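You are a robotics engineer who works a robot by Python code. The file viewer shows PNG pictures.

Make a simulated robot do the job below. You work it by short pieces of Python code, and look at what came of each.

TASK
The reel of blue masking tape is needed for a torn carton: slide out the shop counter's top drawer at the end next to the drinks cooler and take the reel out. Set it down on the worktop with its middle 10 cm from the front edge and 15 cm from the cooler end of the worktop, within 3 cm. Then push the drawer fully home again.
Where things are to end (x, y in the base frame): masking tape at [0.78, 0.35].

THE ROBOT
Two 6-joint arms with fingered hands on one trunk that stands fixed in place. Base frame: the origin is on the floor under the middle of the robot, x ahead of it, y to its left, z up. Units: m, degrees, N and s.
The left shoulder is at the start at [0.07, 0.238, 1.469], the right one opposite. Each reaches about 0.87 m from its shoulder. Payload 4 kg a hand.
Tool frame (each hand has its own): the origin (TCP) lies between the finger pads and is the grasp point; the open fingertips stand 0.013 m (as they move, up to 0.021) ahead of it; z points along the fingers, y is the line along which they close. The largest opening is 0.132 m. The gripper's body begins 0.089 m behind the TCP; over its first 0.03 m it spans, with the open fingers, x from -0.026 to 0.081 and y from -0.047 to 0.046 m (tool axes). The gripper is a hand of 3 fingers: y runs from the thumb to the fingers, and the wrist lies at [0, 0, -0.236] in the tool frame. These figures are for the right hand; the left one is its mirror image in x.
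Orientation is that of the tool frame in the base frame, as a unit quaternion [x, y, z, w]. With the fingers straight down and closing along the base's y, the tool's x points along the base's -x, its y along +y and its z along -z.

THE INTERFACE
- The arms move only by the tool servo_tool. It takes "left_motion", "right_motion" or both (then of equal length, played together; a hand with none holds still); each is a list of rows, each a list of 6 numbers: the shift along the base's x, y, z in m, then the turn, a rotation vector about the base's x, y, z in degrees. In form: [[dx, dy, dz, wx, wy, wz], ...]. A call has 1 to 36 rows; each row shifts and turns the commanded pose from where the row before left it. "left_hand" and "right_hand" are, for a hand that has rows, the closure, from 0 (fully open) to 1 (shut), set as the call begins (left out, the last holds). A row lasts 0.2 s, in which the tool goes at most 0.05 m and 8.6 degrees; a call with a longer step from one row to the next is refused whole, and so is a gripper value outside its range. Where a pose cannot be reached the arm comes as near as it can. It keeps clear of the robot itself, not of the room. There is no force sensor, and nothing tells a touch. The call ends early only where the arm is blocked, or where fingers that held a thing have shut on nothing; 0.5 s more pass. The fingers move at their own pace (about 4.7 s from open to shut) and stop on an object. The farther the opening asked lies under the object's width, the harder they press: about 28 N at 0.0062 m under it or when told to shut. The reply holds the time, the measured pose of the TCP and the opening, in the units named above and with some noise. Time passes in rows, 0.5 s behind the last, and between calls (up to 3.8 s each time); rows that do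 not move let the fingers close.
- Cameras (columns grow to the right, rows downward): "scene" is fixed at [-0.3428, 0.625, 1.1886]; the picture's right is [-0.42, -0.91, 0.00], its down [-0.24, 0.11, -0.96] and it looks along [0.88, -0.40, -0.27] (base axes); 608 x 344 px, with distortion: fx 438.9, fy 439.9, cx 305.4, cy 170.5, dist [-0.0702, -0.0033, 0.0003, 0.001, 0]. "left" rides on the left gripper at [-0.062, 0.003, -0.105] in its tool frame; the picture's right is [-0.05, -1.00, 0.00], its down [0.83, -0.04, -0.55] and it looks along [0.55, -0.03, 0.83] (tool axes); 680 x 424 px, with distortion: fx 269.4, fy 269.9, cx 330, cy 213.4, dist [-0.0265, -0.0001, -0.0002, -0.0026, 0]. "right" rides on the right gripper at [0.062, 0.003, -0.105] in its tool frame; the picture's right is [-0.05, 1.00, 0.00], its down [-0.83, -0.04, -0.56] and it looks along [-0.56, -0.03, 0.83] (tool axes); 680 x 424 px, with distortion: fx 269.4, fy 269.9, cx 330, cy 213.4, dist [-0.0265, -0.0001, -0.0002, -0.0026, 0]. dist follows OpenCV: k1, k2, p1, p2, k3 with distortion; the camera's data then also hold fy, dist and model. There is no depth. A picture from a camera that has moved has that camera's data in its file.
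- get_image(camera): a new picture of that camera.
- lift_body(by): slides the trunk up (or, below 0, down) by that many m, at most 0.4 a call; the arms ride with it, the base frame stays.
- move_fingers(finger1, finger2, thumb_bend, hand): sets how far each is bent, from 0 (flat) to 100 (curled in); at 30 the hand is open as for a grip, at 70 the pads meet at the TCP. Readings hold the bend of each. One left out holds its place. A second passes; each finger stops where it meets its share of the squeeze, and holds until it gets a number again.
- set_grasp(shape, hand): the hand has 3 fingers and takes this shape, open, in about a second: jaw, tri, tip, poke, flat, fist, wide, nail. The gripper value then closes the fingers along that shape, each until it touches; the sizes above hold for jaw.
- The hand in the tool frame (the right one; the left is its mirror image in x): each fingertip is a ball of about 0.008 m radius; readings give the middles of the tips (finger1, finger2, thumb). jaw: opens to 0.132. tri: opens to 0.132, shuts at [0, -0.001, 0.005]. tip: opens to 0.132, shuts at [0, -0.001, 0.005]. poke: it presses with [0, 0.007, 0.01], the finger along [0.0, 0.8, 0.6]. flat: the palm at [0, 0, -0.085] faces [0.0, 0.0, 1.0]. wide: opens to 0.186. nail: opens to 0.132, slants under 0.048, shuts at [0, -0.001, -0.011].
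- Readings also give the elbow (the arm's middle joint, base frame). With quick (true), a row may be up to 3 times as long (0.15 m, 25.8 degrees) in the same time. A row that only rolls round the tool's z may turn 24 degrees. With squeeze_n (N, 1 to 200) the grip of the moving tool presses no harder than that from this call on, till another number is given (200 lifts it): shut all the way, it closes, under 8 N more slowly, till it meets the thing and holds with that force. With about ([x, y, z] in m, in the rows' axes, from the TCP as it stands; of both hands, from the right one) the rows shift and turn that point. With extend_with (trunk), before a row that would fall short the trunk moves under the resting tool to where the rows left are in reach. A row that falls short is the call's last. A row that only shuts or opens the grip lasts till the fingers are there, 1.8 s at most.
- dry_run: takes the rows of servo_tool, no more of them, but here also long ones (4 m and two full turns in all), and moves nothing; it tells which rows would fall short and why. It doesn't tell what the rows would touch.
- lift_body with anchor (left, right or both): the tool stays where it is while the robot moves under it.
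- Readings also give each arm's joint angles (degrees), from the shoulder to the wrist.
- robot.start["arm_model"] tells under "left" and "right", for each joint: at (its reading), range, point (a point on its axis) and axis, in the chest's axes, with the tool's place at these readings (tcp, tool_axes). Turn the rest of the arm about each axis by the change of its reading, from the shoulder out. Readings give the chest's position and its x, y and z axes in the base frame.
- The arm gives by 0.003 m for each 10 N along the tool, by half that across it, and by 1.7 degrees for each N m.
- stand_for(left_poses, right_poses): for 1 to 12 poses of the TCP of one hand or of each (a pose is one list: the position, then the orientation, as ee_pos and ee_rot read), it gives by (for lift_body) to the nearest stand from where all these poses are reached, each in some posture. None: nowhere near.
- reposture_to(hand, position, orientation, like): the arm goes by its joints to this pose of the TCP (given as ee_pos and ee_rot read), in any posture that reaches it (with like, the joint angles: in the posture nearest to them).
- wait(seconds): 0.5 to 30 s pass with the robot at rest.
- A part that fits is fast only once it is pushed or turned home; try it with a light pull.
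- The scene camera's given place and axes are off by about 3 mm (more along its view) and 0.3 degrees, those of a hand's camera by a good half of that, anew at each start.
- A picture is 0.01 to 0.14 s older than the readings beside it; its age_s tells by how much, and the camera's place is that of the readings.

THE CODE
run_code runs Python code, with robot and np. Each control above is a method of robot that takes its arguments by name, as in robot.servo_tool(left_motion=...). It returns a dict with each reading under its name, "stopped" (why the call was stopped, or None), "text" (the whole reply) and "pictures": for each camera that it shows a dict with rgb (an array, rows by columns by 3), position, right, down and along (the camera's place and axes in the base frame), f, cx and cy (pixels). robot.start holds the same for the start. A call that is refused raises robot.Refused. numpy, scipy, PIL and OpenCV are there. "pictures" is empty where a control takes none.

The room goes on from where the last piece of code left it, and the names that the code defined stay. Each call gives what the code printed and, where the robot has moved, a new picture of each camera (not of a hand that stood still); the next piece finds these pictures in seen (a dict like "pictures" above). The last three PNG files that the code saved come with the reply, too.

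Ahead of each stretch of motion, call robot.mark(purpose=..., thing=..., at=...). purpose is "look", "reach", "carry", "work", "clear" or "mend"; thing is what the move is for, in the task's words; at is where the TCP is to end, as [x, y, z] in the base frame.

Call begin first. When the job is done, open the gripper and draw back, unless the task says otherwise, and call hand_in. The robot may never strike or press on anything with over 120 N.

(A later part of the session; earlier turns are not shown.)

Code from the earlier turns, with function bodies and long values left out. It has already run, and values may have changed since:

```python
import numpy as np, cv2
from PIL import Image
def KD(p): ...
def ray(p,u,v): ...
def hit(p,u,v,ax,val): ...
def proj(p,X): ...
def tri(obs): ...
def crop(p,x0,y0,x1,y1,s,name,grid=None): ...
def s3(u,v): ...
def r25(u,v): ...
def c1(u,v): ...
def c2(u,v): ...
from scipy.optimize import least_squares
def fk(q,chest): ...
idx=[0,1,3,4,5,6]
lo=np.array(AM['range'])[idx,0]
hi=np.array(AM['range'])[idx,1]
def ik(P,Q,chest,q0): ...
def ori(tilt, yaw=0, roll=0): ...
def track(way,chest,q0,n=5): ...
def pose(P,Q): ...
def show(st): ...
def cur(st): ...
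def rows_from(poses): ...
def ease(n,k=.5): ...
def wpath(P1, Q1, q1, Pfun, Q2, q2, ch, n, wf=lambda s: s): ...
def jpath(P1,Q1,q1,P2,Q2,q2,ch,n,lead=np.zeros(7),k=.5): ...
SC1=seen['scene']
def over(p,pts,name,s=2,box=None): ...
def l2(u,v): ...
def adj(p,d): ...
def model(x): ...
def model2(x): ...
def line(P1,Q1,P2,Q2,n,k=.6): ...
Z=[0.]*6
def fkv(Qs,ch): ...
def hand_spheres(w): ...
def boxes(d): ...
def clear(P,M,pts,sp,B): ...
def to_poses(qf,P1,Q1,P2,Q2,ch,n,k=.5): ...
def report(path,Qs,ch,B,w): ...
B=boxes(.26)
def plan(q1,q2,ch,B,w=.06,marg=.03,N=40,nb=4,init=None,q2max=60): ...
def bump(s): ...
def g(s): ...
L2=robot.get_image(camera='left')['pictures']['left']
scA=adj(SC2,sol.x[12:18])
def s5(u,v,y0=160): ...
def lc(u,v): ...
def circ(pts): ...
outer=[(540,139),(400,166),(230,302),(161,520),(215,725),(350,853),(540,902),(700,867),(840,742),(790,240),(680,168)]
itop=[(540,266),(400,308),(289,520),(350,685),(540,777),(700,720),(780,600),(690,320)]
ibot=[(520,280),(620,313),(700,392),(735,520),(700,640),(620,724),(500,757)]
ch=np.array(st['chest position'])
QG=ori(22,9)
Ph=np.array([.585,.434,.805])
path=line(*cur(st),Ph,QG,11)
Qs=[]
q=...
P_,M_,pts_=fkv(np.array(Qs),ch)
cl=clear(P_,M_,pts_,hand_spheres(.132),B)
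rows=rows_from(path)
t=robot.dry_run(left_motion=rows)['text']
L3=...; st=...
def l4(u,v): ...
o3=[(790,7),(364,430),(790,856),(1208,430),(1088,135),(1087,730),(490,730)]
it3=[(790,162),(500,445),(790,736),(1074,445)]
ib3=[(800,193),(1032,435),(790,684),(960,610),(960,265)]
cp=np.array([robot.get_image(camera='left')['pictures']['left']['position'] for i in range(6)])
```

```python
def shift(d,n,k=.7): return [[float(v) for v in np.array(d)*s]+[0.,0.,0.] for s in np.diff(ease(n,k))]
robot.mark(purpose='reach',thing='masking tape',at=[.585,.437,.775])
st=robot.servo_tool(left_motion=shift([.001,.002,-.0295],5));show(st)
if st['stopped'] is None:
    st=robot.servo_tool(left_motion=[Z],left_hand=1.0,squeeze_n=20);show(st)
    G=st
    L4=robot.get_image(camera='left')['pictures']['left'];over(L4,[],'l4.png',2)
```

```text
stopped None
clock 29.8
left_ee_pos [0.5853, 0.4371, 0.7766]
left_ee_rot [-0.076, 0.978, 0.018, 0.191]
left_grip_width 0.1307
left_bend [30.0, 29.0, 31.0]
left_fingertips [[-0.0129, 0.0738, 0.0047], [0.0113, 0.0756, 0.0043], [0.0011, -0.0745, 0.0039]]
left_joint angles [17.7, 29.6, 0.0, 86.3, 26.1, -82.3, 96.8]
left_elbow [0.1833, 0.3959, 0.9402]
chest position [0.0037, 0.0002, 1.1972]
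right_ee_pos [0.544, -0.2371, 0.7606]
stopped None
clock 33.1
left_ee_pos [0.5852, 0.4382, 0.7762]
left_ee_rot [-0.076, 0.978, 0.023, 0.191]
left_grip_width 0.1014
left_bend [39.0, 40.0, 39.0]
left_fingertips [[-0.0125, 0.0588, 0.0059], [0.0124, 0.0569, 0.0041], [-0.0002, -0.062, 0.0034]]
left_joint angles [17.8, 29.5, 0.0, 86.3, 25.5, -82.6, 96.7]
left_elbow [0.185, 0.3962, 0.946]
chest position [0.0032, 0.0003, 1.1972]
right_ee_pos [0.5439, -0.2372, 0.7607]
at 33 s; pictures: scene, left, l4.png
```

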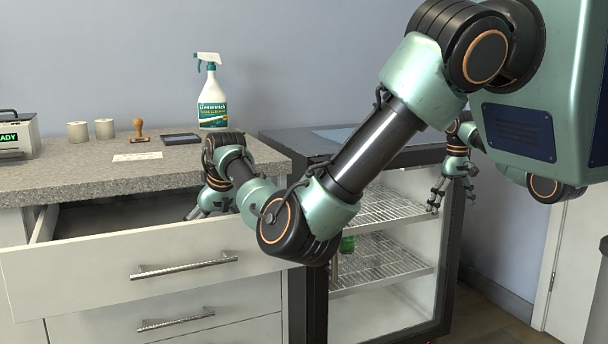

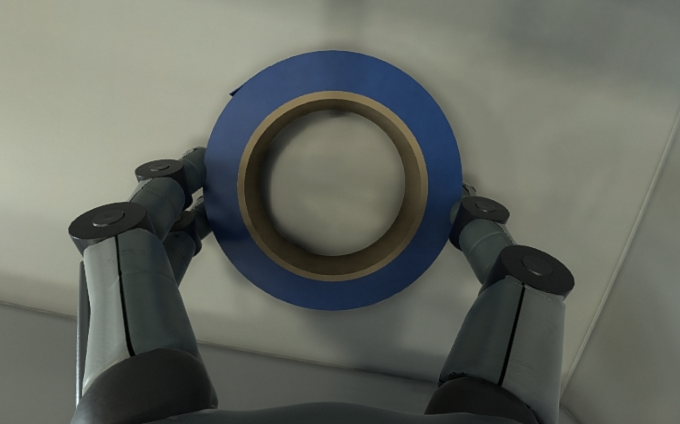

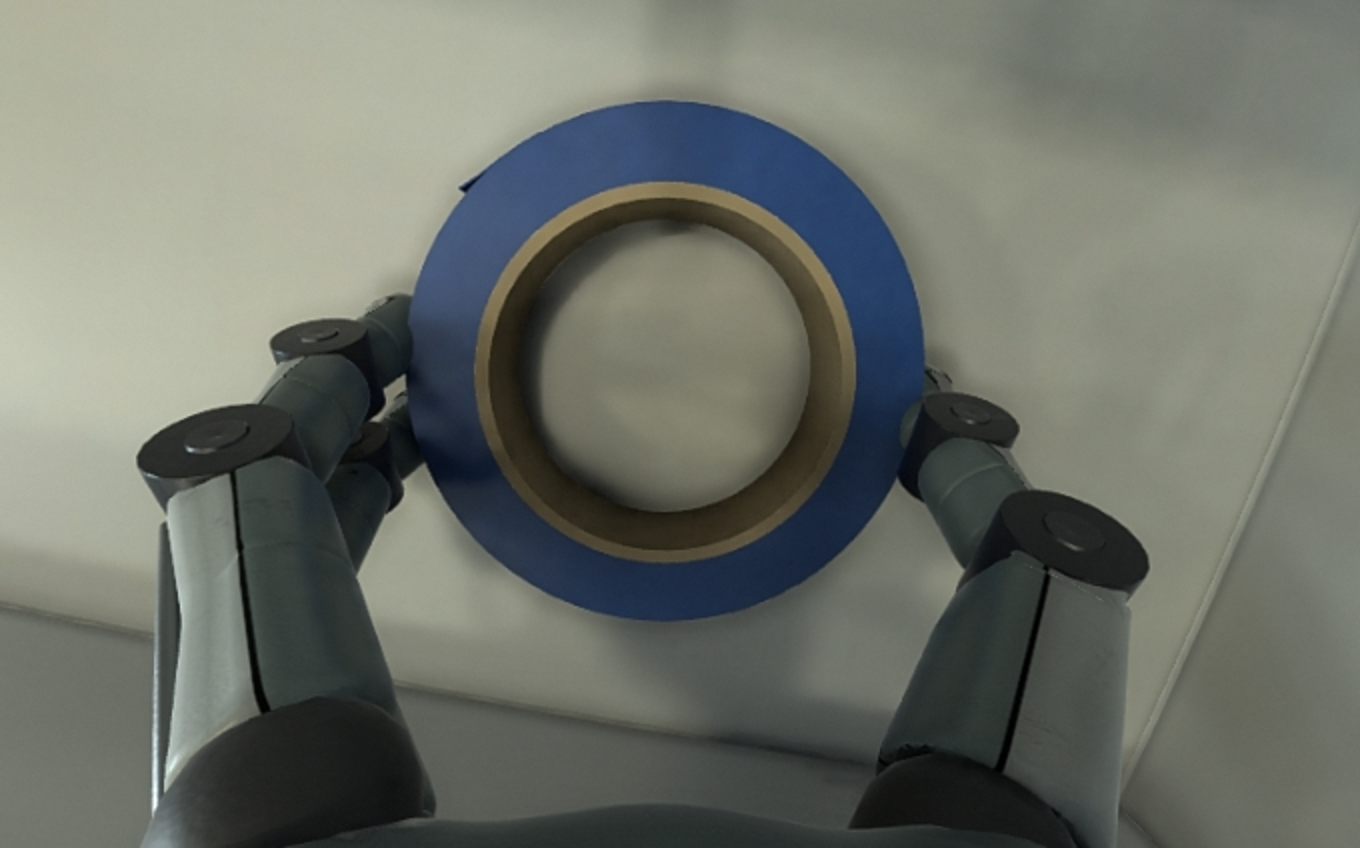

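```python
def blue_edge(p,minarea=500):
    im=p['rgb'].astype(np.float32);s=4
    b=cv2.resize((im[...,2]-im[...,0])/(im.sum(-1)+10),None,fx=s,fy=s,interpolation=cv2.INTER_CUBIC)
    m=(b>.07).astype(np.uint8);cs,_=cv2.findContours(m,cv2.RETR_EXTERNAL,cv2.CHAIN_APPROX_NONE)
    c=max(cs,key=cv2.contourArea)[::10,0];return (c+.5)/s-.5
o4=[(667,100),(408,360),(667,621),(924,350),(850,178),(849,545),(484,545)]
it4=[(667,197),(490,375),(667,549),(841,372)]
ib4=[(672,220),(810,365),(667,512),(768,468)]
print(L4['position'])
for z in (.778,.782,.786,.79):
    print(z,'outer',[circ([hit(L,*f(*u),2,z) for u in o])[:2] for L,f,o in((L2,lc,outer),(L3,l4,o3),(L4,l2,o4))])
    print('   inner',[circ([hit(L,*f(*u),2,z) for u in o])[1] for L,f,o in((L2,lc,itop),(L3,l4,it3),(L4,l2,it4))])
for z in (.752,.756,.76,.764): print(z,'bottom',[circ([hit(L,*f(*u),2,z) for u in o])[1] for L,f,o in((L2,lc,ibot),(L3,l4,ib3),(L4,l2,ib4))],hit(L2,*l2(1060,482),2,z)[1],hit(L3,600,170,2,z)[1],hit(L4,*l2(1275,415),2,z)[1])
from scipy.interpolate import BSpline
def spline(ctrl,n,k=.7,deg=3):
    ctrl=np.array(ctrl,float);m=len(ctrl);deg=min(deg,m-1)
    sp=BSpline(np.r_[[0]*deg,np.linspace(0,1,m-deg+1),[1]*deg],ctrl,deg)
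    u=np.linspace(0,1,400);L=np.r_[0,np.cumsum(np.linalg.norm(np.diff(sp(u),axis=0),axis=1))]
    return sp(np.interp(ease(n,k)*L[-1],L,u))
Pg=np.array([.585,.437,.776])
Pts=spline([Pg,Pg+[0,0,.08],Pg+[0,0,.175],[.64,.412,.975],[.745,.365,.972],[.778,.35,.95]],24)
print(Pts)
rows=[[float(v) for v in d]+[0.,0.,0.] for d in np.diff(Pts,axis=0)]
print(robot.dry_run(left_motion=rows)['text'])
```

```text
[0.6005 0.4421 0.8966]
0.778 outer [(array([0.5876, 0.4358]), np.float64(0.0566)), (array([0.587 , 0.4364]), np.float64(0.0578)), (array([0.5867, 0.4371]), np.float64(0.0574))]
   inner [np.float64(0.0378), np.float64(0.0392), np.float64(0.0389)]
0.782 outer [(array([0.5872, 0.4367]), np.float64(0.0558)), (array([0.5874, 0.4366]), np.float64(0.0562)), (array([0.5872, 0.4373]), np.float64(0.0555))]
   inner [np.float64(0.0373), np.float64(0.0381), np.float64(0.0376)]
0.786 outer [(array([0.5868, 0.4376]), np.float64(0.055)), (array([0.5878, 0.4367]), np.float64(0.0546)), (array([0.5876, 0.4374]), np.float64(0.0535))]
   inner [np.float64(0.0367), np.float64(0.0371), np.float64(0.0363)]
0.79 outer [(array([0.5864, 0.4385]), np.float64(0.0542)), (array([0.5881, 0.4368]), np.float64(0.0531)), (array([0.5881, 0.4376]), np.float64(0.0516))]
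   inner [np.float64(0.0362), np.float64(0.036), np.float64(0.035)]
0.752 bottom [np.float64(0.0388), np.float64(0.0392), np.float64(0.0392)] 0.261847001887865 0.2583686192854033 0.2632948077364239
0.756 bottom [np.float64(0.0383), np.float64(0.0383), np.float64(0.0381)] 0.26497653069329674 0.26256772841376763 0.26824100945879115
0.76 bottom [np.float64(0.0377), np.float64(0.0374), np.float64(0.037)] 0.2681060594987285 0.26676683754213204 0.2731872111811584
0.764 bottom [np.float64(0.0372), np.float64(0.0365), np.float64(0.0359)] 0.2712355883041603 0.27096594667049645 0.27813341290352567
[[0.585  0.437  0.776 ]
 [0.585  0.437  0.7818]
 [0.585  0.437  0.7899]
 [0.585  0.437  0.8002]
 [0.585  0.437  0.8125]
 [0.5851 0.4369 0.8269]
 [0.5853 0.4369 0.843 ]
 [0.5857 0.4367 0.8606]
 [0.5865 0.4363 0.8797]
 [0.5881 0.4356 0.8998]
 [0.5913 0.4341 0.9206]
 [0.5981 0.4311 0.9408]
 [0.6113 0.4251 0.957 ]
 [0.6296 0.4168 0.9656]
 [0.649  0.408  0.9694]
 [0.6682 0.3994 0.9711]
 [0.6866 0.3912 0.9715]
 [0.704  0.3834 0.971 ]
 [0.72   0.3761 0.9694]
 [0.7346 0.3696 0.9669]
 [0.7473 0.3639 0.9638]
 [0.758  0.359  0.9602]
 [0.7667 0.3551 0.9564]
 [0.7734 0.3521 0.9529]
 [0.778  0.35   0.95  ]]
every row is in reach
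left fingertips at the last pose, as now bent (base frame): [[0.783, 0.411, 0.947], [0.76, 0.406, 0.94], [0.789, 0.29, 0.944]]
at 33 s; pictures: scene
```

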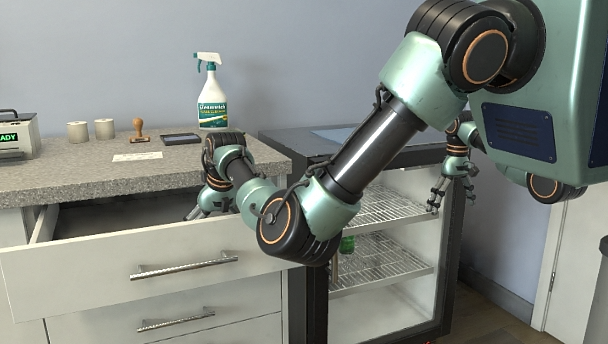

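```python
robot.mark(purpose='carry',thing='masking tape',at=[.778,.35,.928])
st=robot.servo_tool(left_motion=rows);show(st)
L5=robot.get_image(camera='left')['pictures']['left'];over(L5,[],'l5.png',2)
SC5=robot.get_image(camera='scene')['pictures']['scene'];over(SC5,[],'s5.png',10,(160,110,300,190))
print({k:v for k,v in L5.items() if k!='rgb'})
```

```text
stopped None
clock 39.1
left_ee_pos [0.7784, 0.3509, 0.9487]
left_ee_rot [-0.076, 0.978, 0.017, 0.192]
left_grip_width 0.1011
left_bend [39.0, 40.0, 39.0]
left_fingertips [[-0.0125, 0.0588, 0.0059], [0.0124, 0.0569, 0.0041], [-0.0002, -0.062, 0.0034]]
left_joint angles [70.1, 9.4, 0.0, 34.4, 2.8, -82.3, 90.9]
left_elbow [0.3792, 0.2878, 1.1203]
chest position [0.0043, 0.0012, 1.1987]
right_ee_pos [0.5443, -0.2371, 0.7605]
{'position': array([0.7948, 0.3554, 1.0678]), 'right': array([ 0.2031, -0.979 ,  0.0176]), 'down': array([-0.9599, -0.1955,  0.201 ]), 'along': array([-0.1934, -0.0577, -0.9795]), 'f': 269.4, 'cx': 330.0, 'cy': 213.4, 'fy': 269.9, 'dist': array([-0.0265, -0.0001, -0.0002, -0.0026,  0.    ]), 'model': 'radial', 'age_s': 0.033}
at 39 s; pictures: scene, left, l5.png, s5.png
```

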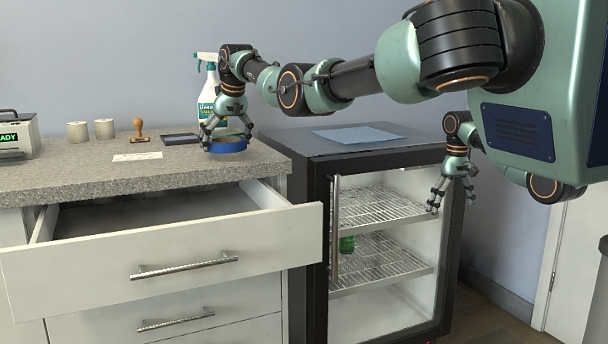

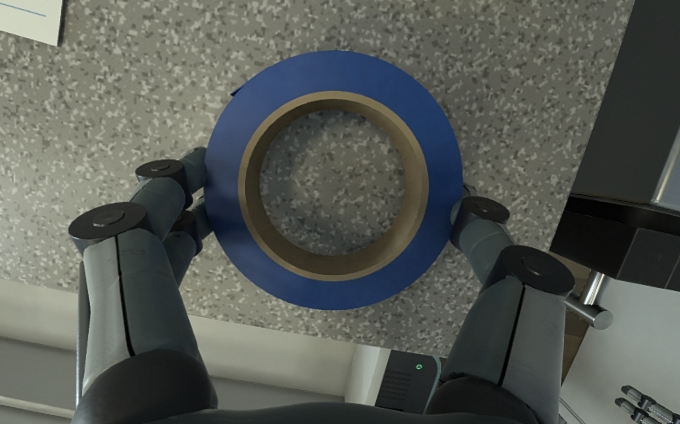

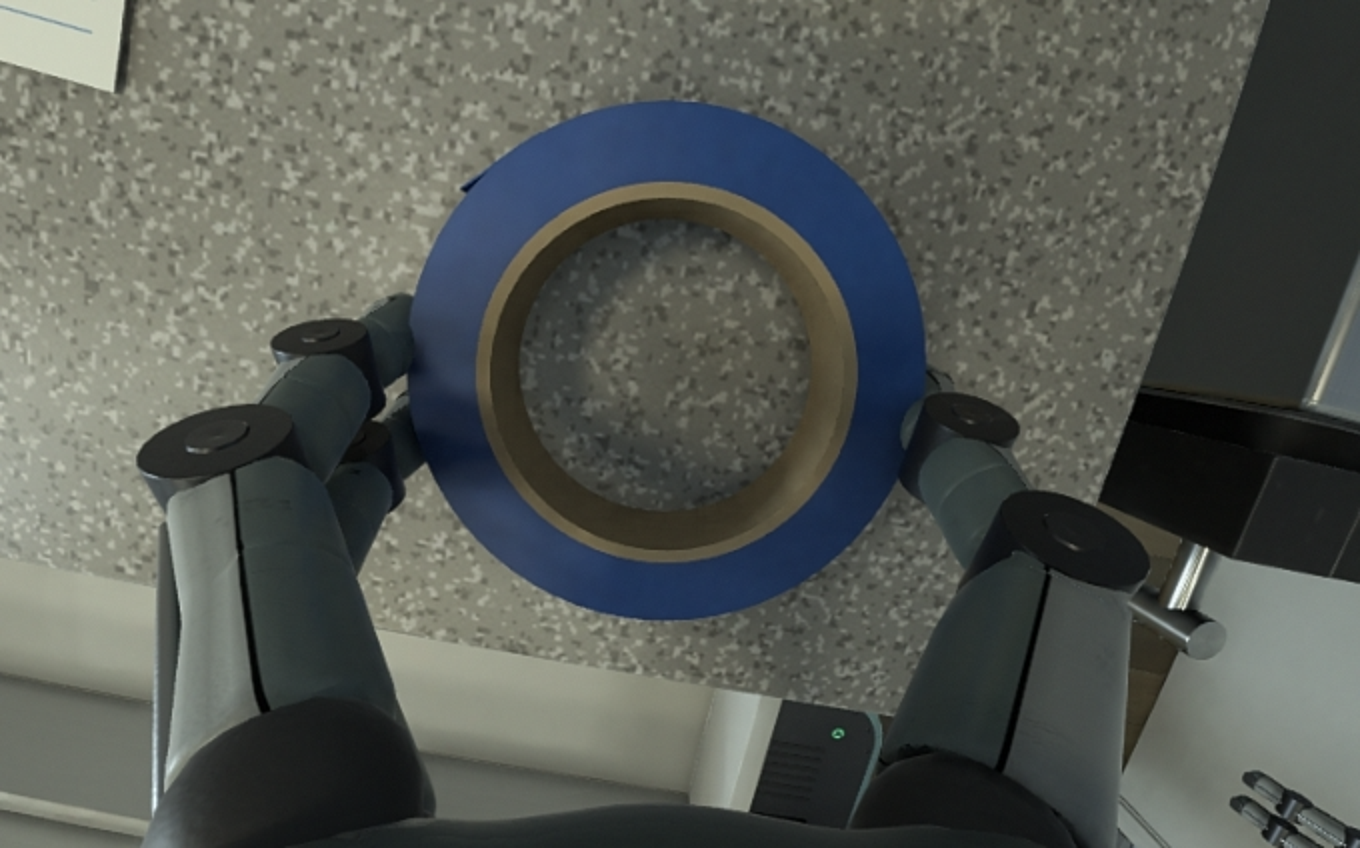

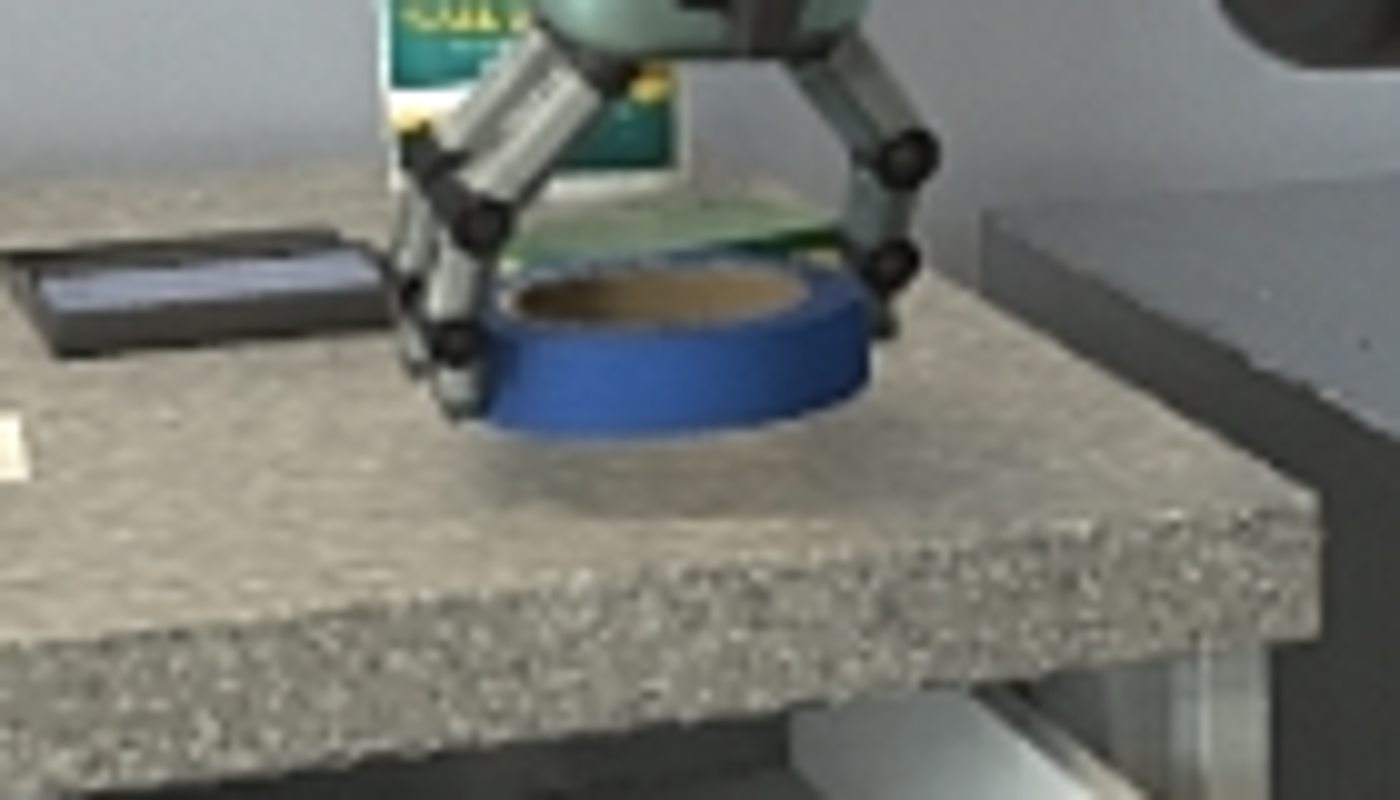

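```python
def s10(u,v): return (160+(u+.5)/10-.5,110+(v+.5)/10-.5)
print('reel',circ([hit(L5,*l2(*u),2,.783+L5['position'][2]-L4['position'][2]) for u in o4]))
for z in (.904,.908,.912): print(z,'front',hit(L5,*l2(0,558),2,z)[:2],hit(L5,*l2(780,699),2,z)[:2],'end',hit(L5,*l2(1270,0),2,z)[:2],hit(L5,*l2(1102,495),2,z)[:2])
# worktop height by matching its pattern between two hand pictures
gx,gy=np.meshgrid(np.arange(.682,.75,.0005),np.arange(.28,.45,.0005))
def samp(p,z):
    uv=proj(p,np.c_[gx.ravel(),gy.ravel(),np.full(gx.size,z)]).astype(np.float32)
    g=cv2.cvtColor(p['rgb'],cv2.COLOR_RGB2GRAY).astype(np.float32);g=g-cv2.GaussianBlur(g,(0,0),5)
    return cv2.remap(g,uv[:,0].reshape(gx.shape),uv[:,1].reshape(gx.shape),1),uv
print('reel bottom front in scene',hit(scA,*s10(650,437),0,.781-.054),'worktop edge below it',hit(scA,*s10(650,578),0,.68),'corner',hit(scA,*s10(1318,497),0,.68))
```

```text
reel (array([0.7817, 0.3487]), np.float64(0.055), 0.0002)
0.904 front [0.6754 0.5511] [0.6756 0.2847] end [0.9204 0.1983] [0.7693 0.1973]
0.908 front [0.6783 0.5463] [0.6785 0.2864] end [0.9174 0.2021] [0.7699 0.2011]
0.912 front [0.6812 0.5415] [0.6814 0.2881] end [0.9143 0.2059] [0.7706 0.205 ]
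reel bottom front in scene [0.727  0.3688 0.9283] worktop edge below it [0.68   0.3818 0.9044] corner [0.68   0.2044 0.9069]
at 39 s; pictures: none, as the robot has not moved
```

```python
robot.mark(purpose='carry',thing='masking tape',at=[.777,.351,.926])
st=robot.servo_tool(left_motion=shift([-.0015,.001,-.023],5,.9));show(st)
L6=robot.get_image(camera='left')['pictures']['left'];over(L6,[],'l6.png',2);print(L6['position'])
SC6=robot.get_image(camera='scene')['pictures']['scene'];over(SC6,[],'s6.png',10,(160,110,300,190))
ch=np.array(st['chest position'])
for tilt,roll in ((62,0),(68,0),(62,30)):
    q=np.array([0,30,0,80,20,-25,70.]);print(tilt,roll)
    for x in np.linspace(.706,.40,6):
        q,e=ik(np.array([x,.365,.765]),ori(tilt,0,roll),ch,q)
        P_,M_,pts_=fkv(q[None],ch);c=clear(P_,M_,pts_,hand_spheres(0.0),boxes(min(.26,.706-x)))[0]
        print(round(x,3),q.round(0),round(e,4),pts_[3][0].round(2),'cam',c[14].round(3),'body',c[12:].min().round(3),'fing',c[:12].round(3) if x>.7 else '')
```

```text
stopped None
clock 40.4
left_ee_pos [0.776, 0.3519, 0.9275]
left_ee_rot [-0.076, 0.978, 0.019, 0.193]
left_grip_width 0.1011
left_bend [39.0, 40.0, 39.0]
left_fingertips [[-0.0117, 0.058, 0.0062], [0.0124, 0.0569, 0.0041], [-0.0002, -0.062, 0.0034]]
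left_joint angles [67.7, 9.5, 0.0, 35.2, 3.0, -80.6, 90.8]
left_elbow [0.3748, 0.2927, 1.1076]
chest position [0.0039, 0.0009, 1.1988]
right_ee_pos [0.544, -0.2372, 0.7607]
[0.7918 0.3558 1.0491]
62 0
0.706 [ 16.  17.   0.  72.  26. -27.  79.] 0.0 [0.18 0.33 0.91] cam 0.009 body 0.009 fing [ 0.004  0.019  0.018  0.03  -0.007  0.008  0.012  0.023 -0.001  0.013
  0.034  0.056]
0.645 [  4.  20.   0.  86.  23. -28.  87.] 0.0 [0.12 0.35 0.9 ] cam 0.048 body 0.048 fing 
0.584 [ -8.  25.   0.  98.  18. -27.  97.] 0.0 [0.06 0.37 0.91] cam 0.048 body 0.048 fing 
0.522 [-20.  30.   0. 107.  10. -24. 111.] 0.0 [0.   0.4  0.93] cam 0.048 body 0.048 fing 
0.461 [-33.  36.   0. 115.  -8. -21. 134.] 0.0 [-0.04  0.43  0.97] cam 0.048 body 0.048 fing 
0.4 [-46.  43.   0. 120. -37. -21. 167.] 0.0 [-0.08  0.46  1.02] cam 0.094 body 0.091 fing 
68 0
0.706 [ 14.  16.   0.  70.  33. -18.  72.] 0.0 [0.18 0.33 0.91] cam 0.02 body 0.02 fing [ 0.003  0.018  0.021  0.033 -0.006  0.009  0.012  0.025 -0.002  0.014
  0.036  0.059]
0.645 [  2.  20.   0.  84.  25. -19.  84.] 0.0 [0.11 0.34 0.9 ] cam 0.058 body 0.053 fing 
0.584 [-10.  24.   0.  96.  17. -18.  97.] 0.0 [0.05 0.37 0.91] cam 0.058 body 0.053 fing 
0.522 [-22.  28.   0. 105.   1. -15. 117.] 0.0 [-0.    0.39  0.93] cam 0.058 body 0.053 fing 
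0.461 [-34.  33.   0. 112. -28. -13. 151.] 0.0 [-0.05  0.41  0.96] cam 0.058 body 0.053 fing 
0.4 [-45.  37.   0. 118. -49. -18. 172.] 0.01 [-0.09  0.43  1.  ] cam 0.097 body 0.093 fing 
62 30
0.706 [ 16.  17.   0.  72.  26. -27.  49.] 0.0 [0.18 0.33 0.91] cam 0.013 body 0.013 fing [ 0.002  0.012  0.011  0.023 -0.008  0.003  0.02   0.034  0.     0.019
  0.044  0.065]
0.645 [  4.  20.   0.  86.  23. -28.  57.] 0.0 [0.12 0.35 0.9 ] cam 0.052 body 0.05 fing 
0.584 [ -8.  25.   0.  98.  18. -27.  67.] 0.0 [0.06 0.37 0.91] cam 0.052 body 0.05 fing 
0.522 [-20.  30.   0. 107.  10. -24.  81.] 0.0 [0.   0.4  0.93] cam 0.052 body 0.05 fing 
0.461 [-33.  36.   0. 115.  -8. -21. 104.] 0.0 [-0.04  0.43  0.97] cam 0.052 body 0.05 fing 
0.4 [-46.  43.   0. 120. -37. -21. 137.] 0.0 [-0.08  0.46  1.02] cam 0.098 body 0.089 fing
at 40 s; pictures: scene, left, l6.png, s6.png
```

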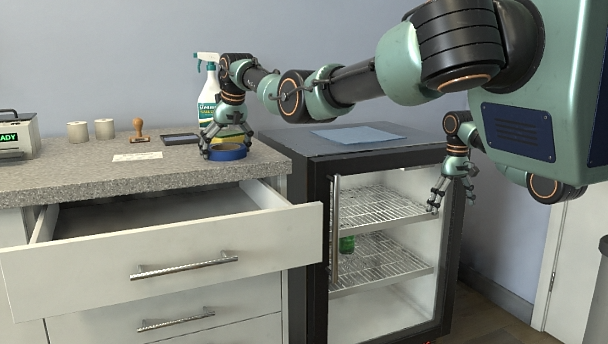

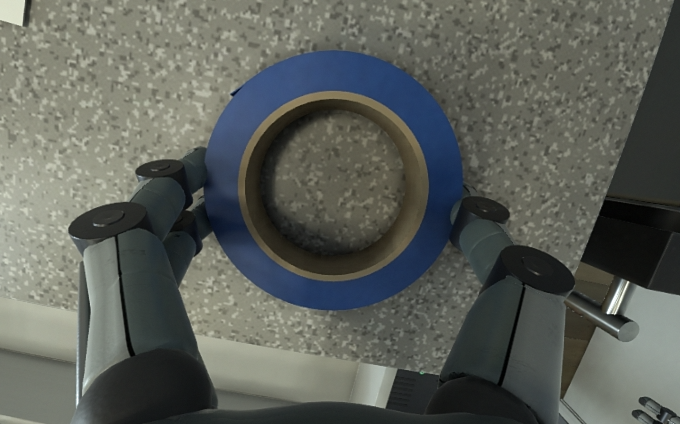

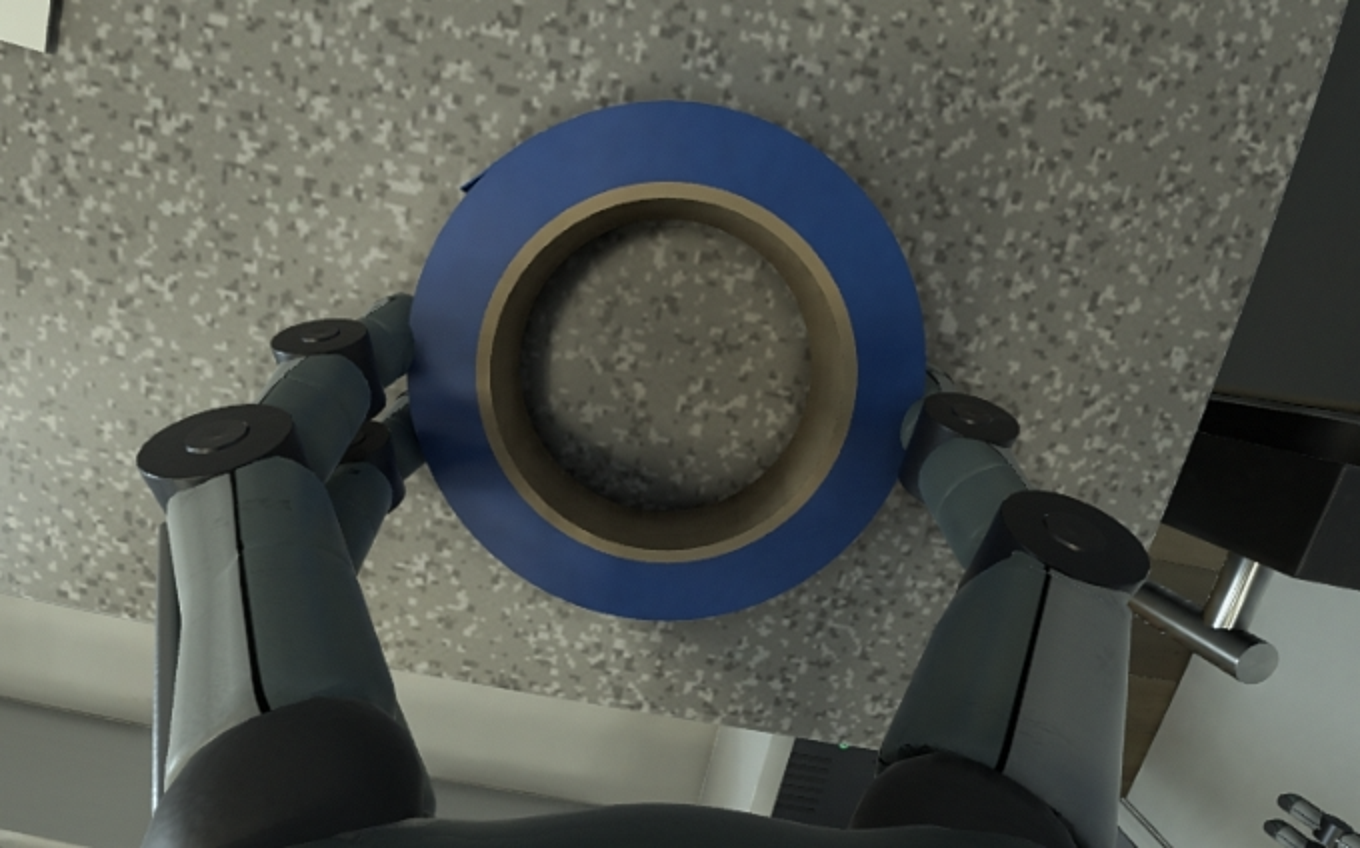

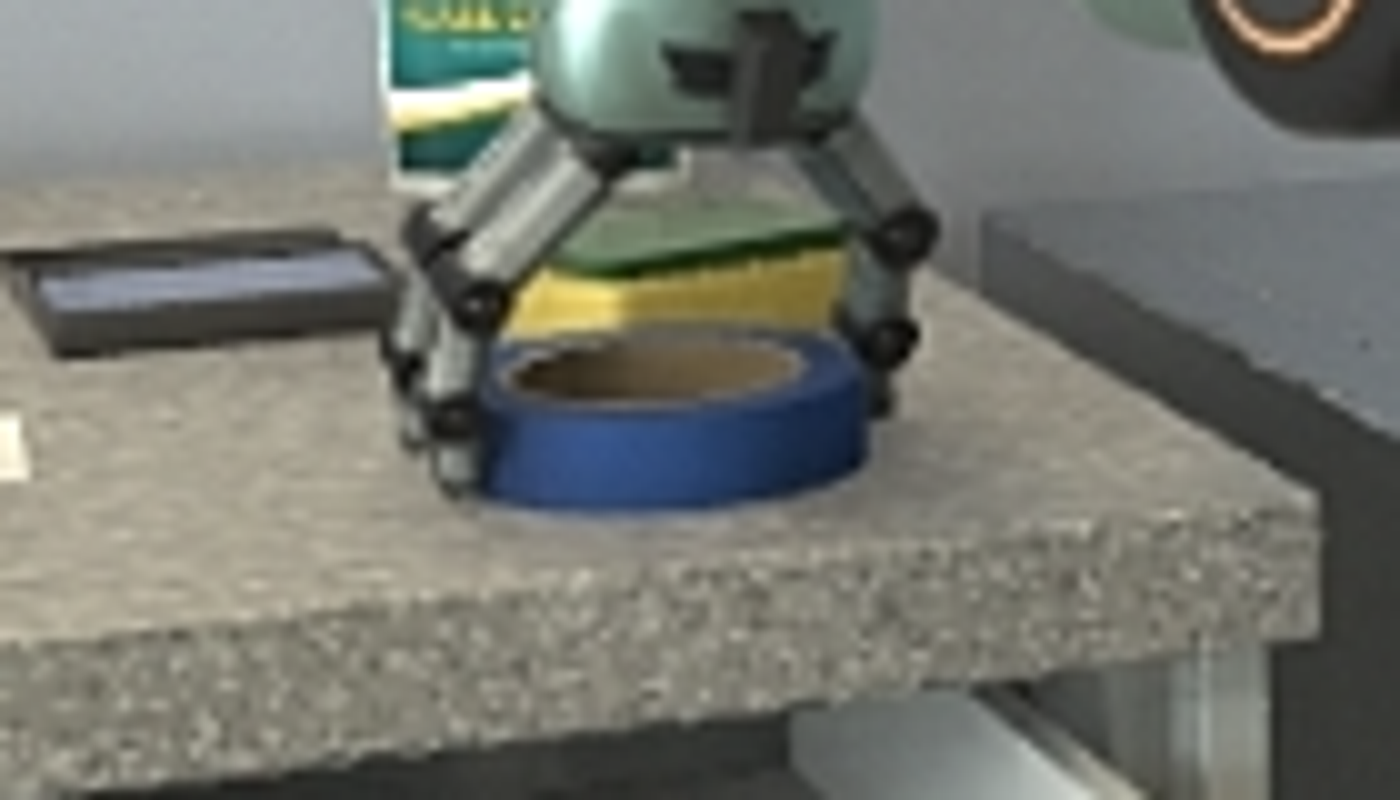

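```python
def plan2(q1,q2,ch,B,w=.06,marg=.03,N=40,nb=5,init=None,q2max=55):
    s=np.linspace(0,1,N+1);sp=hand_spheres(w)
    def qq(x,ss):
        Q=np.outer(1-ss,q1)+np.outer(ss,q2);b=np.stack([np.sin(np.pi*(k+1)*ss) for k in range(nb)],1)
        Q[:,idx]+=b@x.reshape(nb,6);return Q
    P,M,pts=fkv(qq(np.zeros(nb*6),s),ch);c=clear(P,M,pts,sp,B)
    m=np.minimum(marg,np.minimum(c[0]+s[:,None]*.1,c[-1]+(1-s[:,None])*.1))
    def f(x):
        Q=qq(x,s);P,M,pts=fkv(Q,ch)
        return np.r_[np.diff(P,axis=0).ravel()*6,np.diff(P,2,axis=0).ravel()*20,np.diff(M,axis=0).ravel()*1.,np.radians(np.diff(Q,axis=0)).ravel()*.6,
                     30*np.maximum(0,m-clear(P,M,pts,sp,B)).ravel(),.05*np.maximum(0,Q[:,1]-q2max),.05*np.maximum(0,Q[:,5]+22),.05*np.maximum(0,Q[:,idx]-hi+10).ravel(),.05*np.maximum(0,lo+8-Q[:,idx]).ravel()]
    r=least_squares(f,np.zeros(nb*6) if init is None else init,x_scale=10,max_nfev=100)
    return (lambda ss:qq(r.x,ss)),r.cost
P0,Qc=cur(st)
Pu=np.array([.766,.351,.977]);qu,e=ik(Pu,QG,ch,st['left_joint angles']);print(qu,e)
Ps=np.array([.42,.36,.775]);QS=ori(54);qs_,e=ik(Ps,QS,ch,[-35,40,0,118,-5,-30,130]);print(qs_,e)
B2=np.vstack([boxes(.26),[.724,.295,.9,.836,.406,.925]])
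best=None
for i0 in ([0]*6,[10,0,30,0,-20,0],[0,0,35,0,10,0]):
    x=np.zeros(30);x[:6]=i0
    f_,c=plan2(qu,qs_,ch,B2,w=.08,marg=.032,init=x);print(c)
    if best is None or c<best[1]: best=(f_,c)
path,Qs=to_poses(best[0],Pu,QG,Ps,QS,ch,26,.4)
report(path,Qs,ch,B2,.08)
rowsA=rows_from(line(P0,Qc,Pu,QG,4,.3));rowsB=rows_from(path)
print(robot.dry_run(left_motion=rowsA+rowsB+rows_from(line(Ps,QS,[.705,.36,.77],ori(67),6,0)))['text'])
```

```text
[ 68.7217  10.0108   0.      41.3603   3.5329 -88.4744  90.9565] 5.783281240243192e-11
[-41.1217  47.5953   0.     124.5423  -7.0513 -31.3336 143.5659] 2.6709980949935886e-12
0.33698610679858676
0.33698610618758085
0.33698610779585136
[0.762 0.352 0.977] 0.004 1.9 [ 65.  10.   0.  48.   4. -90.  92.] [ 0.4   0.07 -0.91] clr 0.034 0
[0.756 0.352 0.977] 0.006 2.2 [ 61.  11.   0.  55.   5. -91.  92.] [ 0.43  0.07 -0.9 ] clr 0.034 0
[0.748 0.352 0.977] 0.008 2.5 [ 57.  11.   0.  63.   5. -91.  93.] [ 0.47  0.08 -0.88] clr 0.033 0
[0.737 0.35  0.976] 0.011 2.9 [ 52.  12.   0.  71.   5. -92.  95.] [ 0.51  0.1  -0.85] clr 0.032 0
[0.724 0.349 0.974] 0.013 3.4 [ 47.  12.   0.  79.   5. -91.  96.] [ 0.56  0.11 -0.82] clr 0.033 0
[0.709 0.347 0.971] 0.015 4.0 [ 41.  12.   0.  87.   5. -90.  98.] [ 0.61  0.14 -0.78] clr 0.032 8
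[0.693 0.346 0.967] 0.017 4.6 [ 35.  13.   0.  95.   4. -87. 100.] [ 0.67  0.16 -0.73] clr 0.033 8
[0.674 0.344 0.963] 0.019 5.2 [ 28.  14.   0. 103.   3. -83. 103.] [ 0.73  0.18 -0.66] clr 0.037 0
[0.654 0.343 0.958] 0.021 5.5 [ 20.  15.   0. 110.   1. -78. 105.] [ 0.79  0.19 -0.59] clr 0.038 8
[0.631 0.342 0.953] 0.023 5.5 [ 12.  16.   0. 116.   0. -71. 108.] [ 0.84  0.2  -0.51] clr 0.044 8
[0.607 0.339 0.948] 0.025 5.2 [  4.  18.   0. 121.  -2. -63. 111.] [ 0.88  0.19 -0.43] clr 0.059 8
[0.581 0.337 0.941] 0.027 4.9 [ -4.  20.   0. 125.  -6. -55. 116.] [ 0.92  0.19 -0.35] clr 0.079 3
[0.553 0.334 0.935] 0.029 4.6 [-13.  21.   0. 128. -12. -46. 122.] [ 0.94  0.19 -0.27] clr 0.059 2
[0.525 0.331 0.931] 0.029 4.2 [-20.  21.   0. 131. -21. -39. 130.] [ 0.96  0.19 -0.2 ] clr 0.048 1
[0.499 0.326 0.928] 0.027 3.3 [-27.  21.   0. 132. -31. -33. 138.] [ 0.97  0.18 -0.15] clr 0.04 1
[0.473 0.318 0.924] 0.027 2.5 [-33.  20.   0. 134. -41. -28. 146.] [ 0.98  0.16 -0.11] clr 0.037 0
[0.447 0.309 0.916] 0.029 2.1 [-39.  20.   0. 135. -50. -24. 155.] [ 0.99  0.13 -0.1 ] clr 0.032 0
[0.422 0.302 0.898] 0.032 3.3 [-45.  22.   0. 135. -56. -22. 161.] [ 0.99  0.09 -0.14] clr 0.03 8
[0.409 0.305 0.873] 0.028 4.9 [-47.  27.   0. 135. -52. -23. 162.] [ 0.97  0.06 -0.22] clr 0.033 8
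[0.406 0.311 0.852] 0.023 4.5 [-48.  31.   0. 133. -45. -24. 160.] [ 0.96  0.04 -0.29] clr 0.037 4
[0.406 0.318 0.833] 0.02 4.0 [-47.  34.   0. 132. -38. -26. 157.] [ 0.93  0.03 -0.36] clr 0.035 4
[0.408 0.326 0.817] 0.018 3.7 [-46.  37.   0. 130. -31. -27. 154.] [ 0.91  0.02 -0.42] clr 0.032 4
[0.41  0.335 0.803] 0.016 3.3 [-45.  40.   0. 129. -24. -29. 151.] [ 0.88  0.01 -0.47] clr 0.029 4
[0.414 0.343 0.792] 0.015 3.0 [-44.  43.   0. 127. -18. -30. 148.] [ 0.86  0.01 -0.51] clr 0.023 5
[0.417 0.352 0.782] 0.013 2.7 [-42.  45.   0. 126. -12. -31. 146.] [ 0.83  0.   -0.55] clr 0.012 5
[0.42  0.36  0.775] 0.011 2.4 [-41.  48.   0. 125.  -7. -31. 144.] [ 0.81  0.   -0.59] clr 0.004 5
every row is in reach
left fingertips at the last pose, as now bent (base frame): [[0.716, 0.418, 0.776], [0.705, 0.417, 0.755], [0.709, 0.298, 0.767]]
at 40 s; pictures: scene
```

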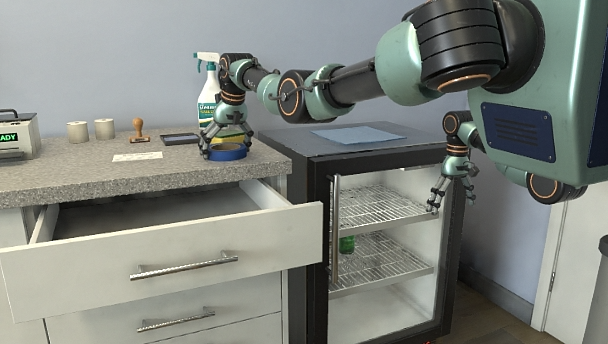

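```python
robot.mark(purpose='clear',thing='masking tape',at=Pu.tolist())
st=robot.servo_tool(left_motion=[Z],left_hand=0.0);show(st)
if st['left_grip_width']>.122:
    st=robot.servo_tool(left_motion=shift([-.008,0,.052],4,.4));show(st)
L7=robot.get_image(camera='left')['pictures']['left']
e7=blue_edge(L7);print('reel',circ([hit(L7,*u,2,.933) for u in e7]))
Ps=np.array([.42,.35,.778]);qs_,e=ik(Ps,QS,ch,qs_)
qn=np.array(st['left_joint angles'])
f_,c=plan2(qn,qs_,ch,B2,w=.06,marg=.034)
path,Qs=to_poses(f_,*cur(st),Ps,QS,ch,24,.4)
report(path,Qs,ch,B2,.03)
rows=rows_from(path);print(robot.dry_run(left_motion=rows)['text'])
```

```text
stopped None
clock 42.1
left_ee_pos [0.7759, 0.3524, 0.9253]
left_ee_rot [-0.076, 0.978, 0.017, 0.191]
left_grip_width 0.1316
left_bend [30.0, 29.0, 29.0]
left_fingertips [[-0.0122, 0.0741, 0.0053], [0.0122, 0.0748, 0.0051], [0.0, -0.0753, 0.0031]]
left_joint angles [67.6, 9.6, 0.0, 35.0, 3.1, -80.5, 90.8]
left_elbow [0.3733, 0.2925, 1.105]
chest position [0.0039, 0.0011, 1.1988]
right_ee_pos [0.5441, -0.2371, 0.7607]
stopped None
clock 43.4
left_ee_pos [0.7678, 0.3515, 0.9781]
left_ee_rot [-0.076, 0.978, 0.016, 0.191]
left_grip_width 0.1315
left_bend [30.0, 30.0, 30.0]
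left_fingertips [[-0.0122, 0.0741, 0.0053], [0.0122, 0.0737, 0.005], [0.0, -0.0753, 0.0031]]
left_joint angles [68.4, 9.9, 0.0, 43.1, 3.3, -89.3, 91.0]
left_elbow [0.3762, 0.2949, 1.1105]
chest position [0.0041, 0.001, 1.1987]
right_ee_pos [0.5442, -0.2372, 0.7605]
reel (array([0.7788, 0.35  ]), np.float64(0.0558), 0.0002)
[0.763 0.353 0.977] 0.005 2.2 [ 64.  10.   0.  50.   4. -90.  92.] [ 0.4   0.07 -0.91] clr 0.034 0
[0.756 0.353 0.977] 0.007 2.5 [ 60.  11.   0.  58.   4. -91.  93.] [ 0.44  0.08 -0.89] clr 0.033 0
[0.745 0.352 0.975] 0.01 2.9 [ 55.  11.   0.  66.   4. -92.  94.] [ 0.48  0.1  -0.87] clr 0.031 0
[0.732 0.351 0.973] 0.013 3.4 [ 50.  11.   0.  75.   4. -92.  95.] [ 0.53  0.12 -0.84] clr 0.029 0
[0.717 0.349 0.97 ] 0.016 4.0 [ 44.  12.   0.  84.   4. -91.  97.] [ 0.58  0.14 -0.8 ] clr 0.03 0
[0.699 0.347 0.966] 0.018 4.7 [ 37.  12.   0.  93.   3. -89.  99.] [ 0.64  0.16 -0.75] clr 0.031 8
[0.679 0.346 0.961] 0.02 5.5 [ 30.  13.   0. 101.   1. -85. 102.] [ 0.7   0.19 -0.68] clr 0.033 0
[0.657 0.345 0.956] 0.023 6.0 [ 22.  14.   0. 109.  -0. -79. 104.] [ 0.77  0.21 -0.61] clr 0.036 8
[0.633 0.344 0.951] 0.025 6.0 [ 13.  15.   0. 116.  -2. -72. 107.] [ 0.83  0.22 -0.52] clr 0.044 8
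[0.607 0.342 0.946] 0.027 5.8 [  4.  17.   0. 121.  -4. -64. 111.] [ 0.88  0.22 -0.43] clr 0.062 8
[0.579 0.339 0.939] 0.029 5.4 [ -5.  18.   0. 126.  -9. -55. 116.] [ 0.91  0.22 -0.34] clr 0.076 3
[0.548 0.337 0.933] 0.031 5.1 [-14.  19.   0. 129. -16. -46. 123.] [ 0.94  0.22 -0.26] clr 0.056 2
[0.517 0.333 0.929] 0.031 4.4 [-22.  19.   0. 131. -26. -38. 131.] [ 0.96  0.22 -0.18] clr 0.044 1
[0.488 0.327 0.925] 0.03 3.4 [-29.  18.   0. 133. -37. -31. 140.] [ 0.97  0.21 -0.13] clr 0.037 1
[0.46  0.319 0.92 ] 0.03 2.4 [-36.  17.   0. 134. -48. -26. 150.] [ 0.98  0.19 -0.1 ] clr 0.033 0
[0.431 0.309 0.908] 0.033 2.5 [-42.  18.   0. 135. -58. -22. 158.] [ 0.98  0.15 -0.1 ] clr 0.031 0
[0.41  0.307 0.882] 0.033 4.9 [-47.  22.   0. 135. -58. -22. 162.] [ 0.98  0.11 -0.18] clr 0.034 8
[0.405 0.313 0.859] 0.025 5.1 [-48.  27.   0. 134. -50. -24. 160.] [ 0.96  0.08 -0.26] clr 0.038 8
[0.405 0.319 0.839] 0.021 4.5 [-47.  31.   0. 133. -42. -26. 156.] [ 0.94  0.06 -0.33] clr 0.036 4
[0.407 0.326 0.822] 0.018 4.1 [-46.  35.   0. 131. -33. -28. 152.] [ 0.92  0.05 -0.4 ] clr 0.033 4
[0.41  0.333 0.807] 0.016 3.7 [-45.  38.   0. 130. -26. -29. 149.] [ 0.89  0.04 -0.46] clr 0.029 4
[0.414 0.339 0.795] 0.014 3.4 [-43.  40.   0. 128. -18. -31. 145.] [ 0.86  0.02 -0.51] clr 0.025 4
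[0.417 0.345 0.786] 0.012 3.1 [-42.  43.   0. 127. -12. -32. 142.] [ 0.84  0.01 -0.55] clr 0.021 4
[0.42  0.35  0.778] 0.01 2.7 [-40.  45.   0. 126.  -5. -33. 139.] [ 0.81  0.   -0.59] clr 0.018 4
every row is in reach
left fingertips at the last pose, as now bent (base frame): [[0.432, 0.424, 0.784], [0.418, 0.424, 0.765], [0.424, 0.274, 0.775]]
at 43 s; pictures: scene, left
```

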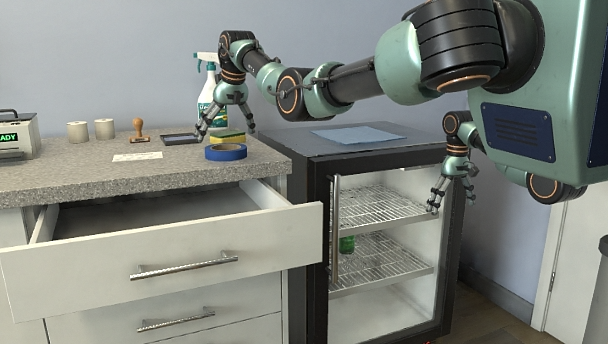

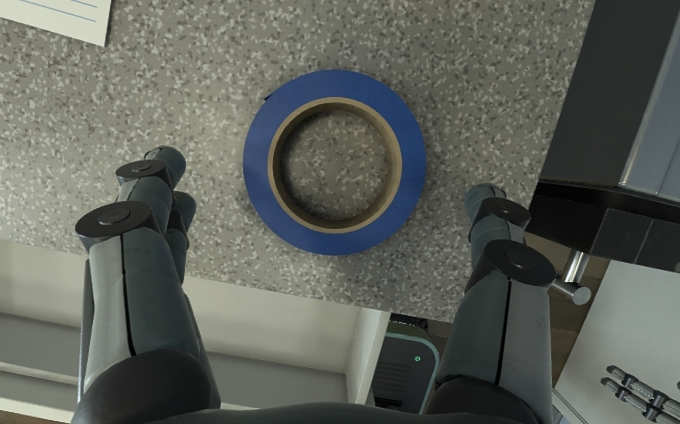

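```python
robot.mark(purpose='reach',thing='top drawer',at=Ps.tolist())
st=robot.servo_tool(left_motion=rows,left_hand=1.0,squeeze_n=200);show(st)
L8=robot.get_image(camera='left')['pictures']['left']
over(L8,[[.421,y,.795] for y in np.linspace(.43,.63,11)]+[[.459,.45,.795],[.459,.61,.795]]+[[.459,y,z] for y in np.linspace(.225,.6,16) for z in (.724,.863)],'l8.png',2)
```

```text
stopped None
clock 49.4
left_ee_pos [0.4201, 0.3507, 0.7763]
left_ee_rot [-0.001, 0.891, 0.0, 0.453]
left_grip_width 0.0002
left_bend [73.0, 73.0, 71.0]
left_fingertips [[-0.012, 0.0016, 0.0041], [0.0133, 0.0008, 0.0045], [0.0003, -0.0039, 0.0036]]
left_joint angles [-40.3, 45.0, 0.0, 126.0, -5.8, -33.2, 139.8]
left_elbow [-0.0539, 0.4662, 1.0082]
chest position [0.002, 0.0021, 1.1994]
right_ee_pos [0.5441, -0.2368, 0.7607]
at 49 s; pictures: scene, left, l8.png
```

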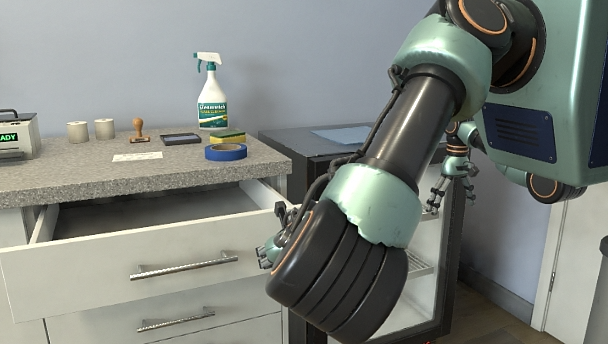

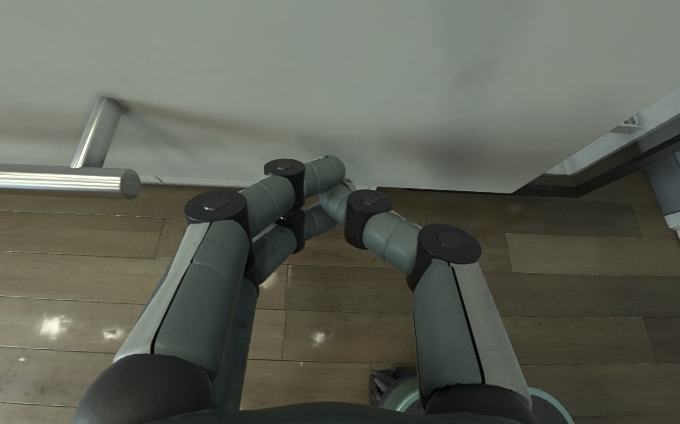

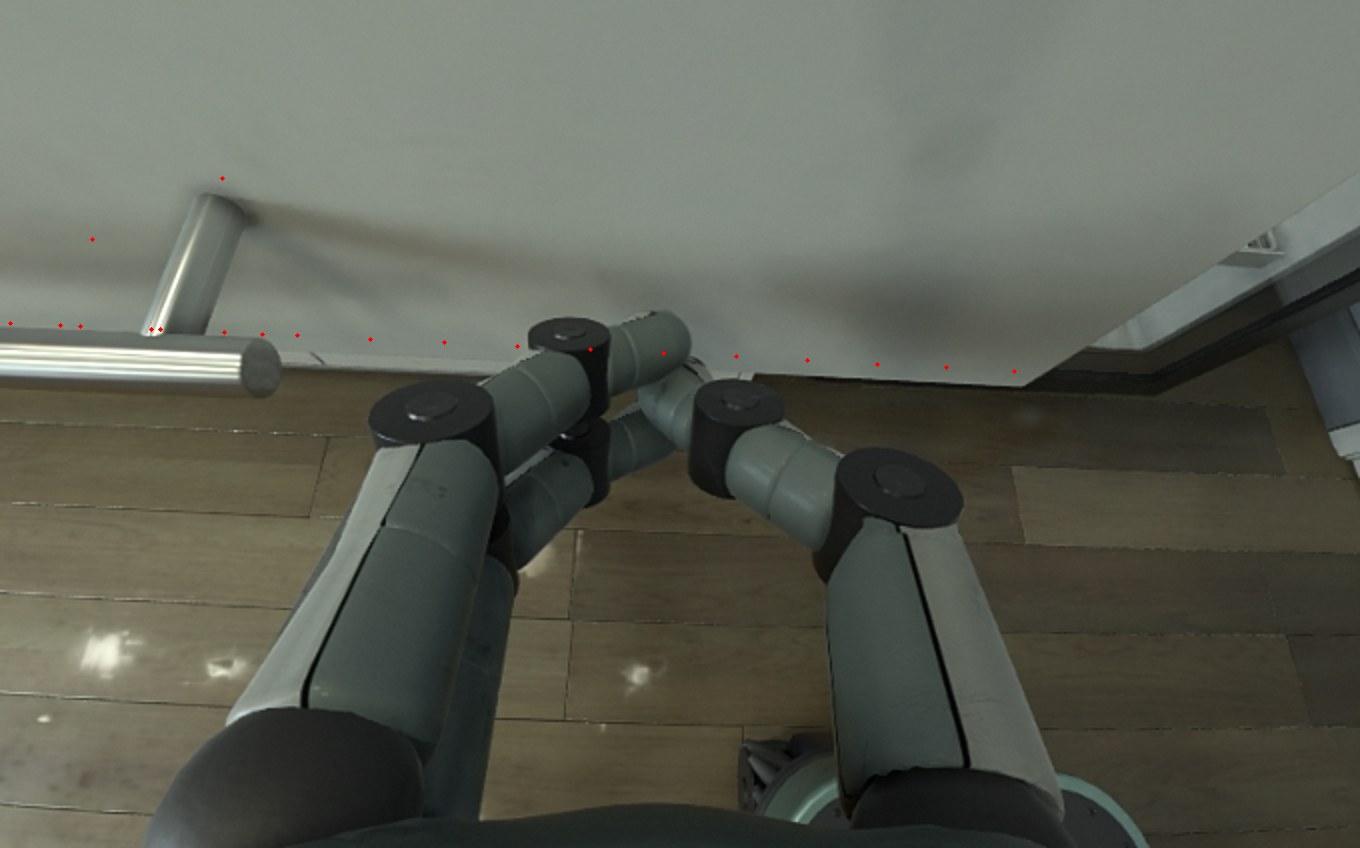

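```python
Pe=np.array([.702,.35,.772]);QE=ori(68)
path=line(Ps,QS,Pe,QE,24,.92)
rows=rows_from(path);t=robot.dry_run(left_motion=rows)['text'];print(t)
if t.startswith('every'):
    robot.mark(purpose='work',thing='top drawer',at=Pe.tolist())
    st=robot.servo_tool(left_motion=rows);show(st)
    L9=robot.get_image(camera='left')['pictures']['left'];over(L9,[],'l9.png',2)
    SC9=robot.get_image(camera='scene')['pictures']['scene']
    a=np.vstack([SC1['rgb'][165:275,0:310],SC9['rgb'][165:275,0:310]]);Image.fromarray(a).resize((1550,1100),Image.BICUBIC).save('cmp.png')
```

```text
every row is in reach
left fingertips at the last pose, as now bent (base frame): [[0.711, 0.351, 0.781], [0.702, 0.351, 0.759], [0.706, 0.346, 0.77]]
stopped None
clock 54.4
left_ee_pos [0.6995, 0.3502, 0.7693]
left_ee_rot [0.003, 0.83, 0.0, 0.558]
left_grip_width 0.0002
left_bend [73.0, 72.0, 70.0]
left_fingertips [[-0.0117, 0.0021, 0.0039], [0.0127, 0.0025, 0.005], [0.0002, -0.0062, 0.0031]]
left_joint angles [12.6, 14.9, 0.0, 74.4, 25.4, -20.0, 78.0]
left_elbow [0.1672, 0.3189, 0.905]
chest position [0.0022, 0.0018, 1.1993]
right_ee_pos [0.5432, -0.2374, 0.7629]
at 54 s; pictures: scene, left, l9.png, cmp.png
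```

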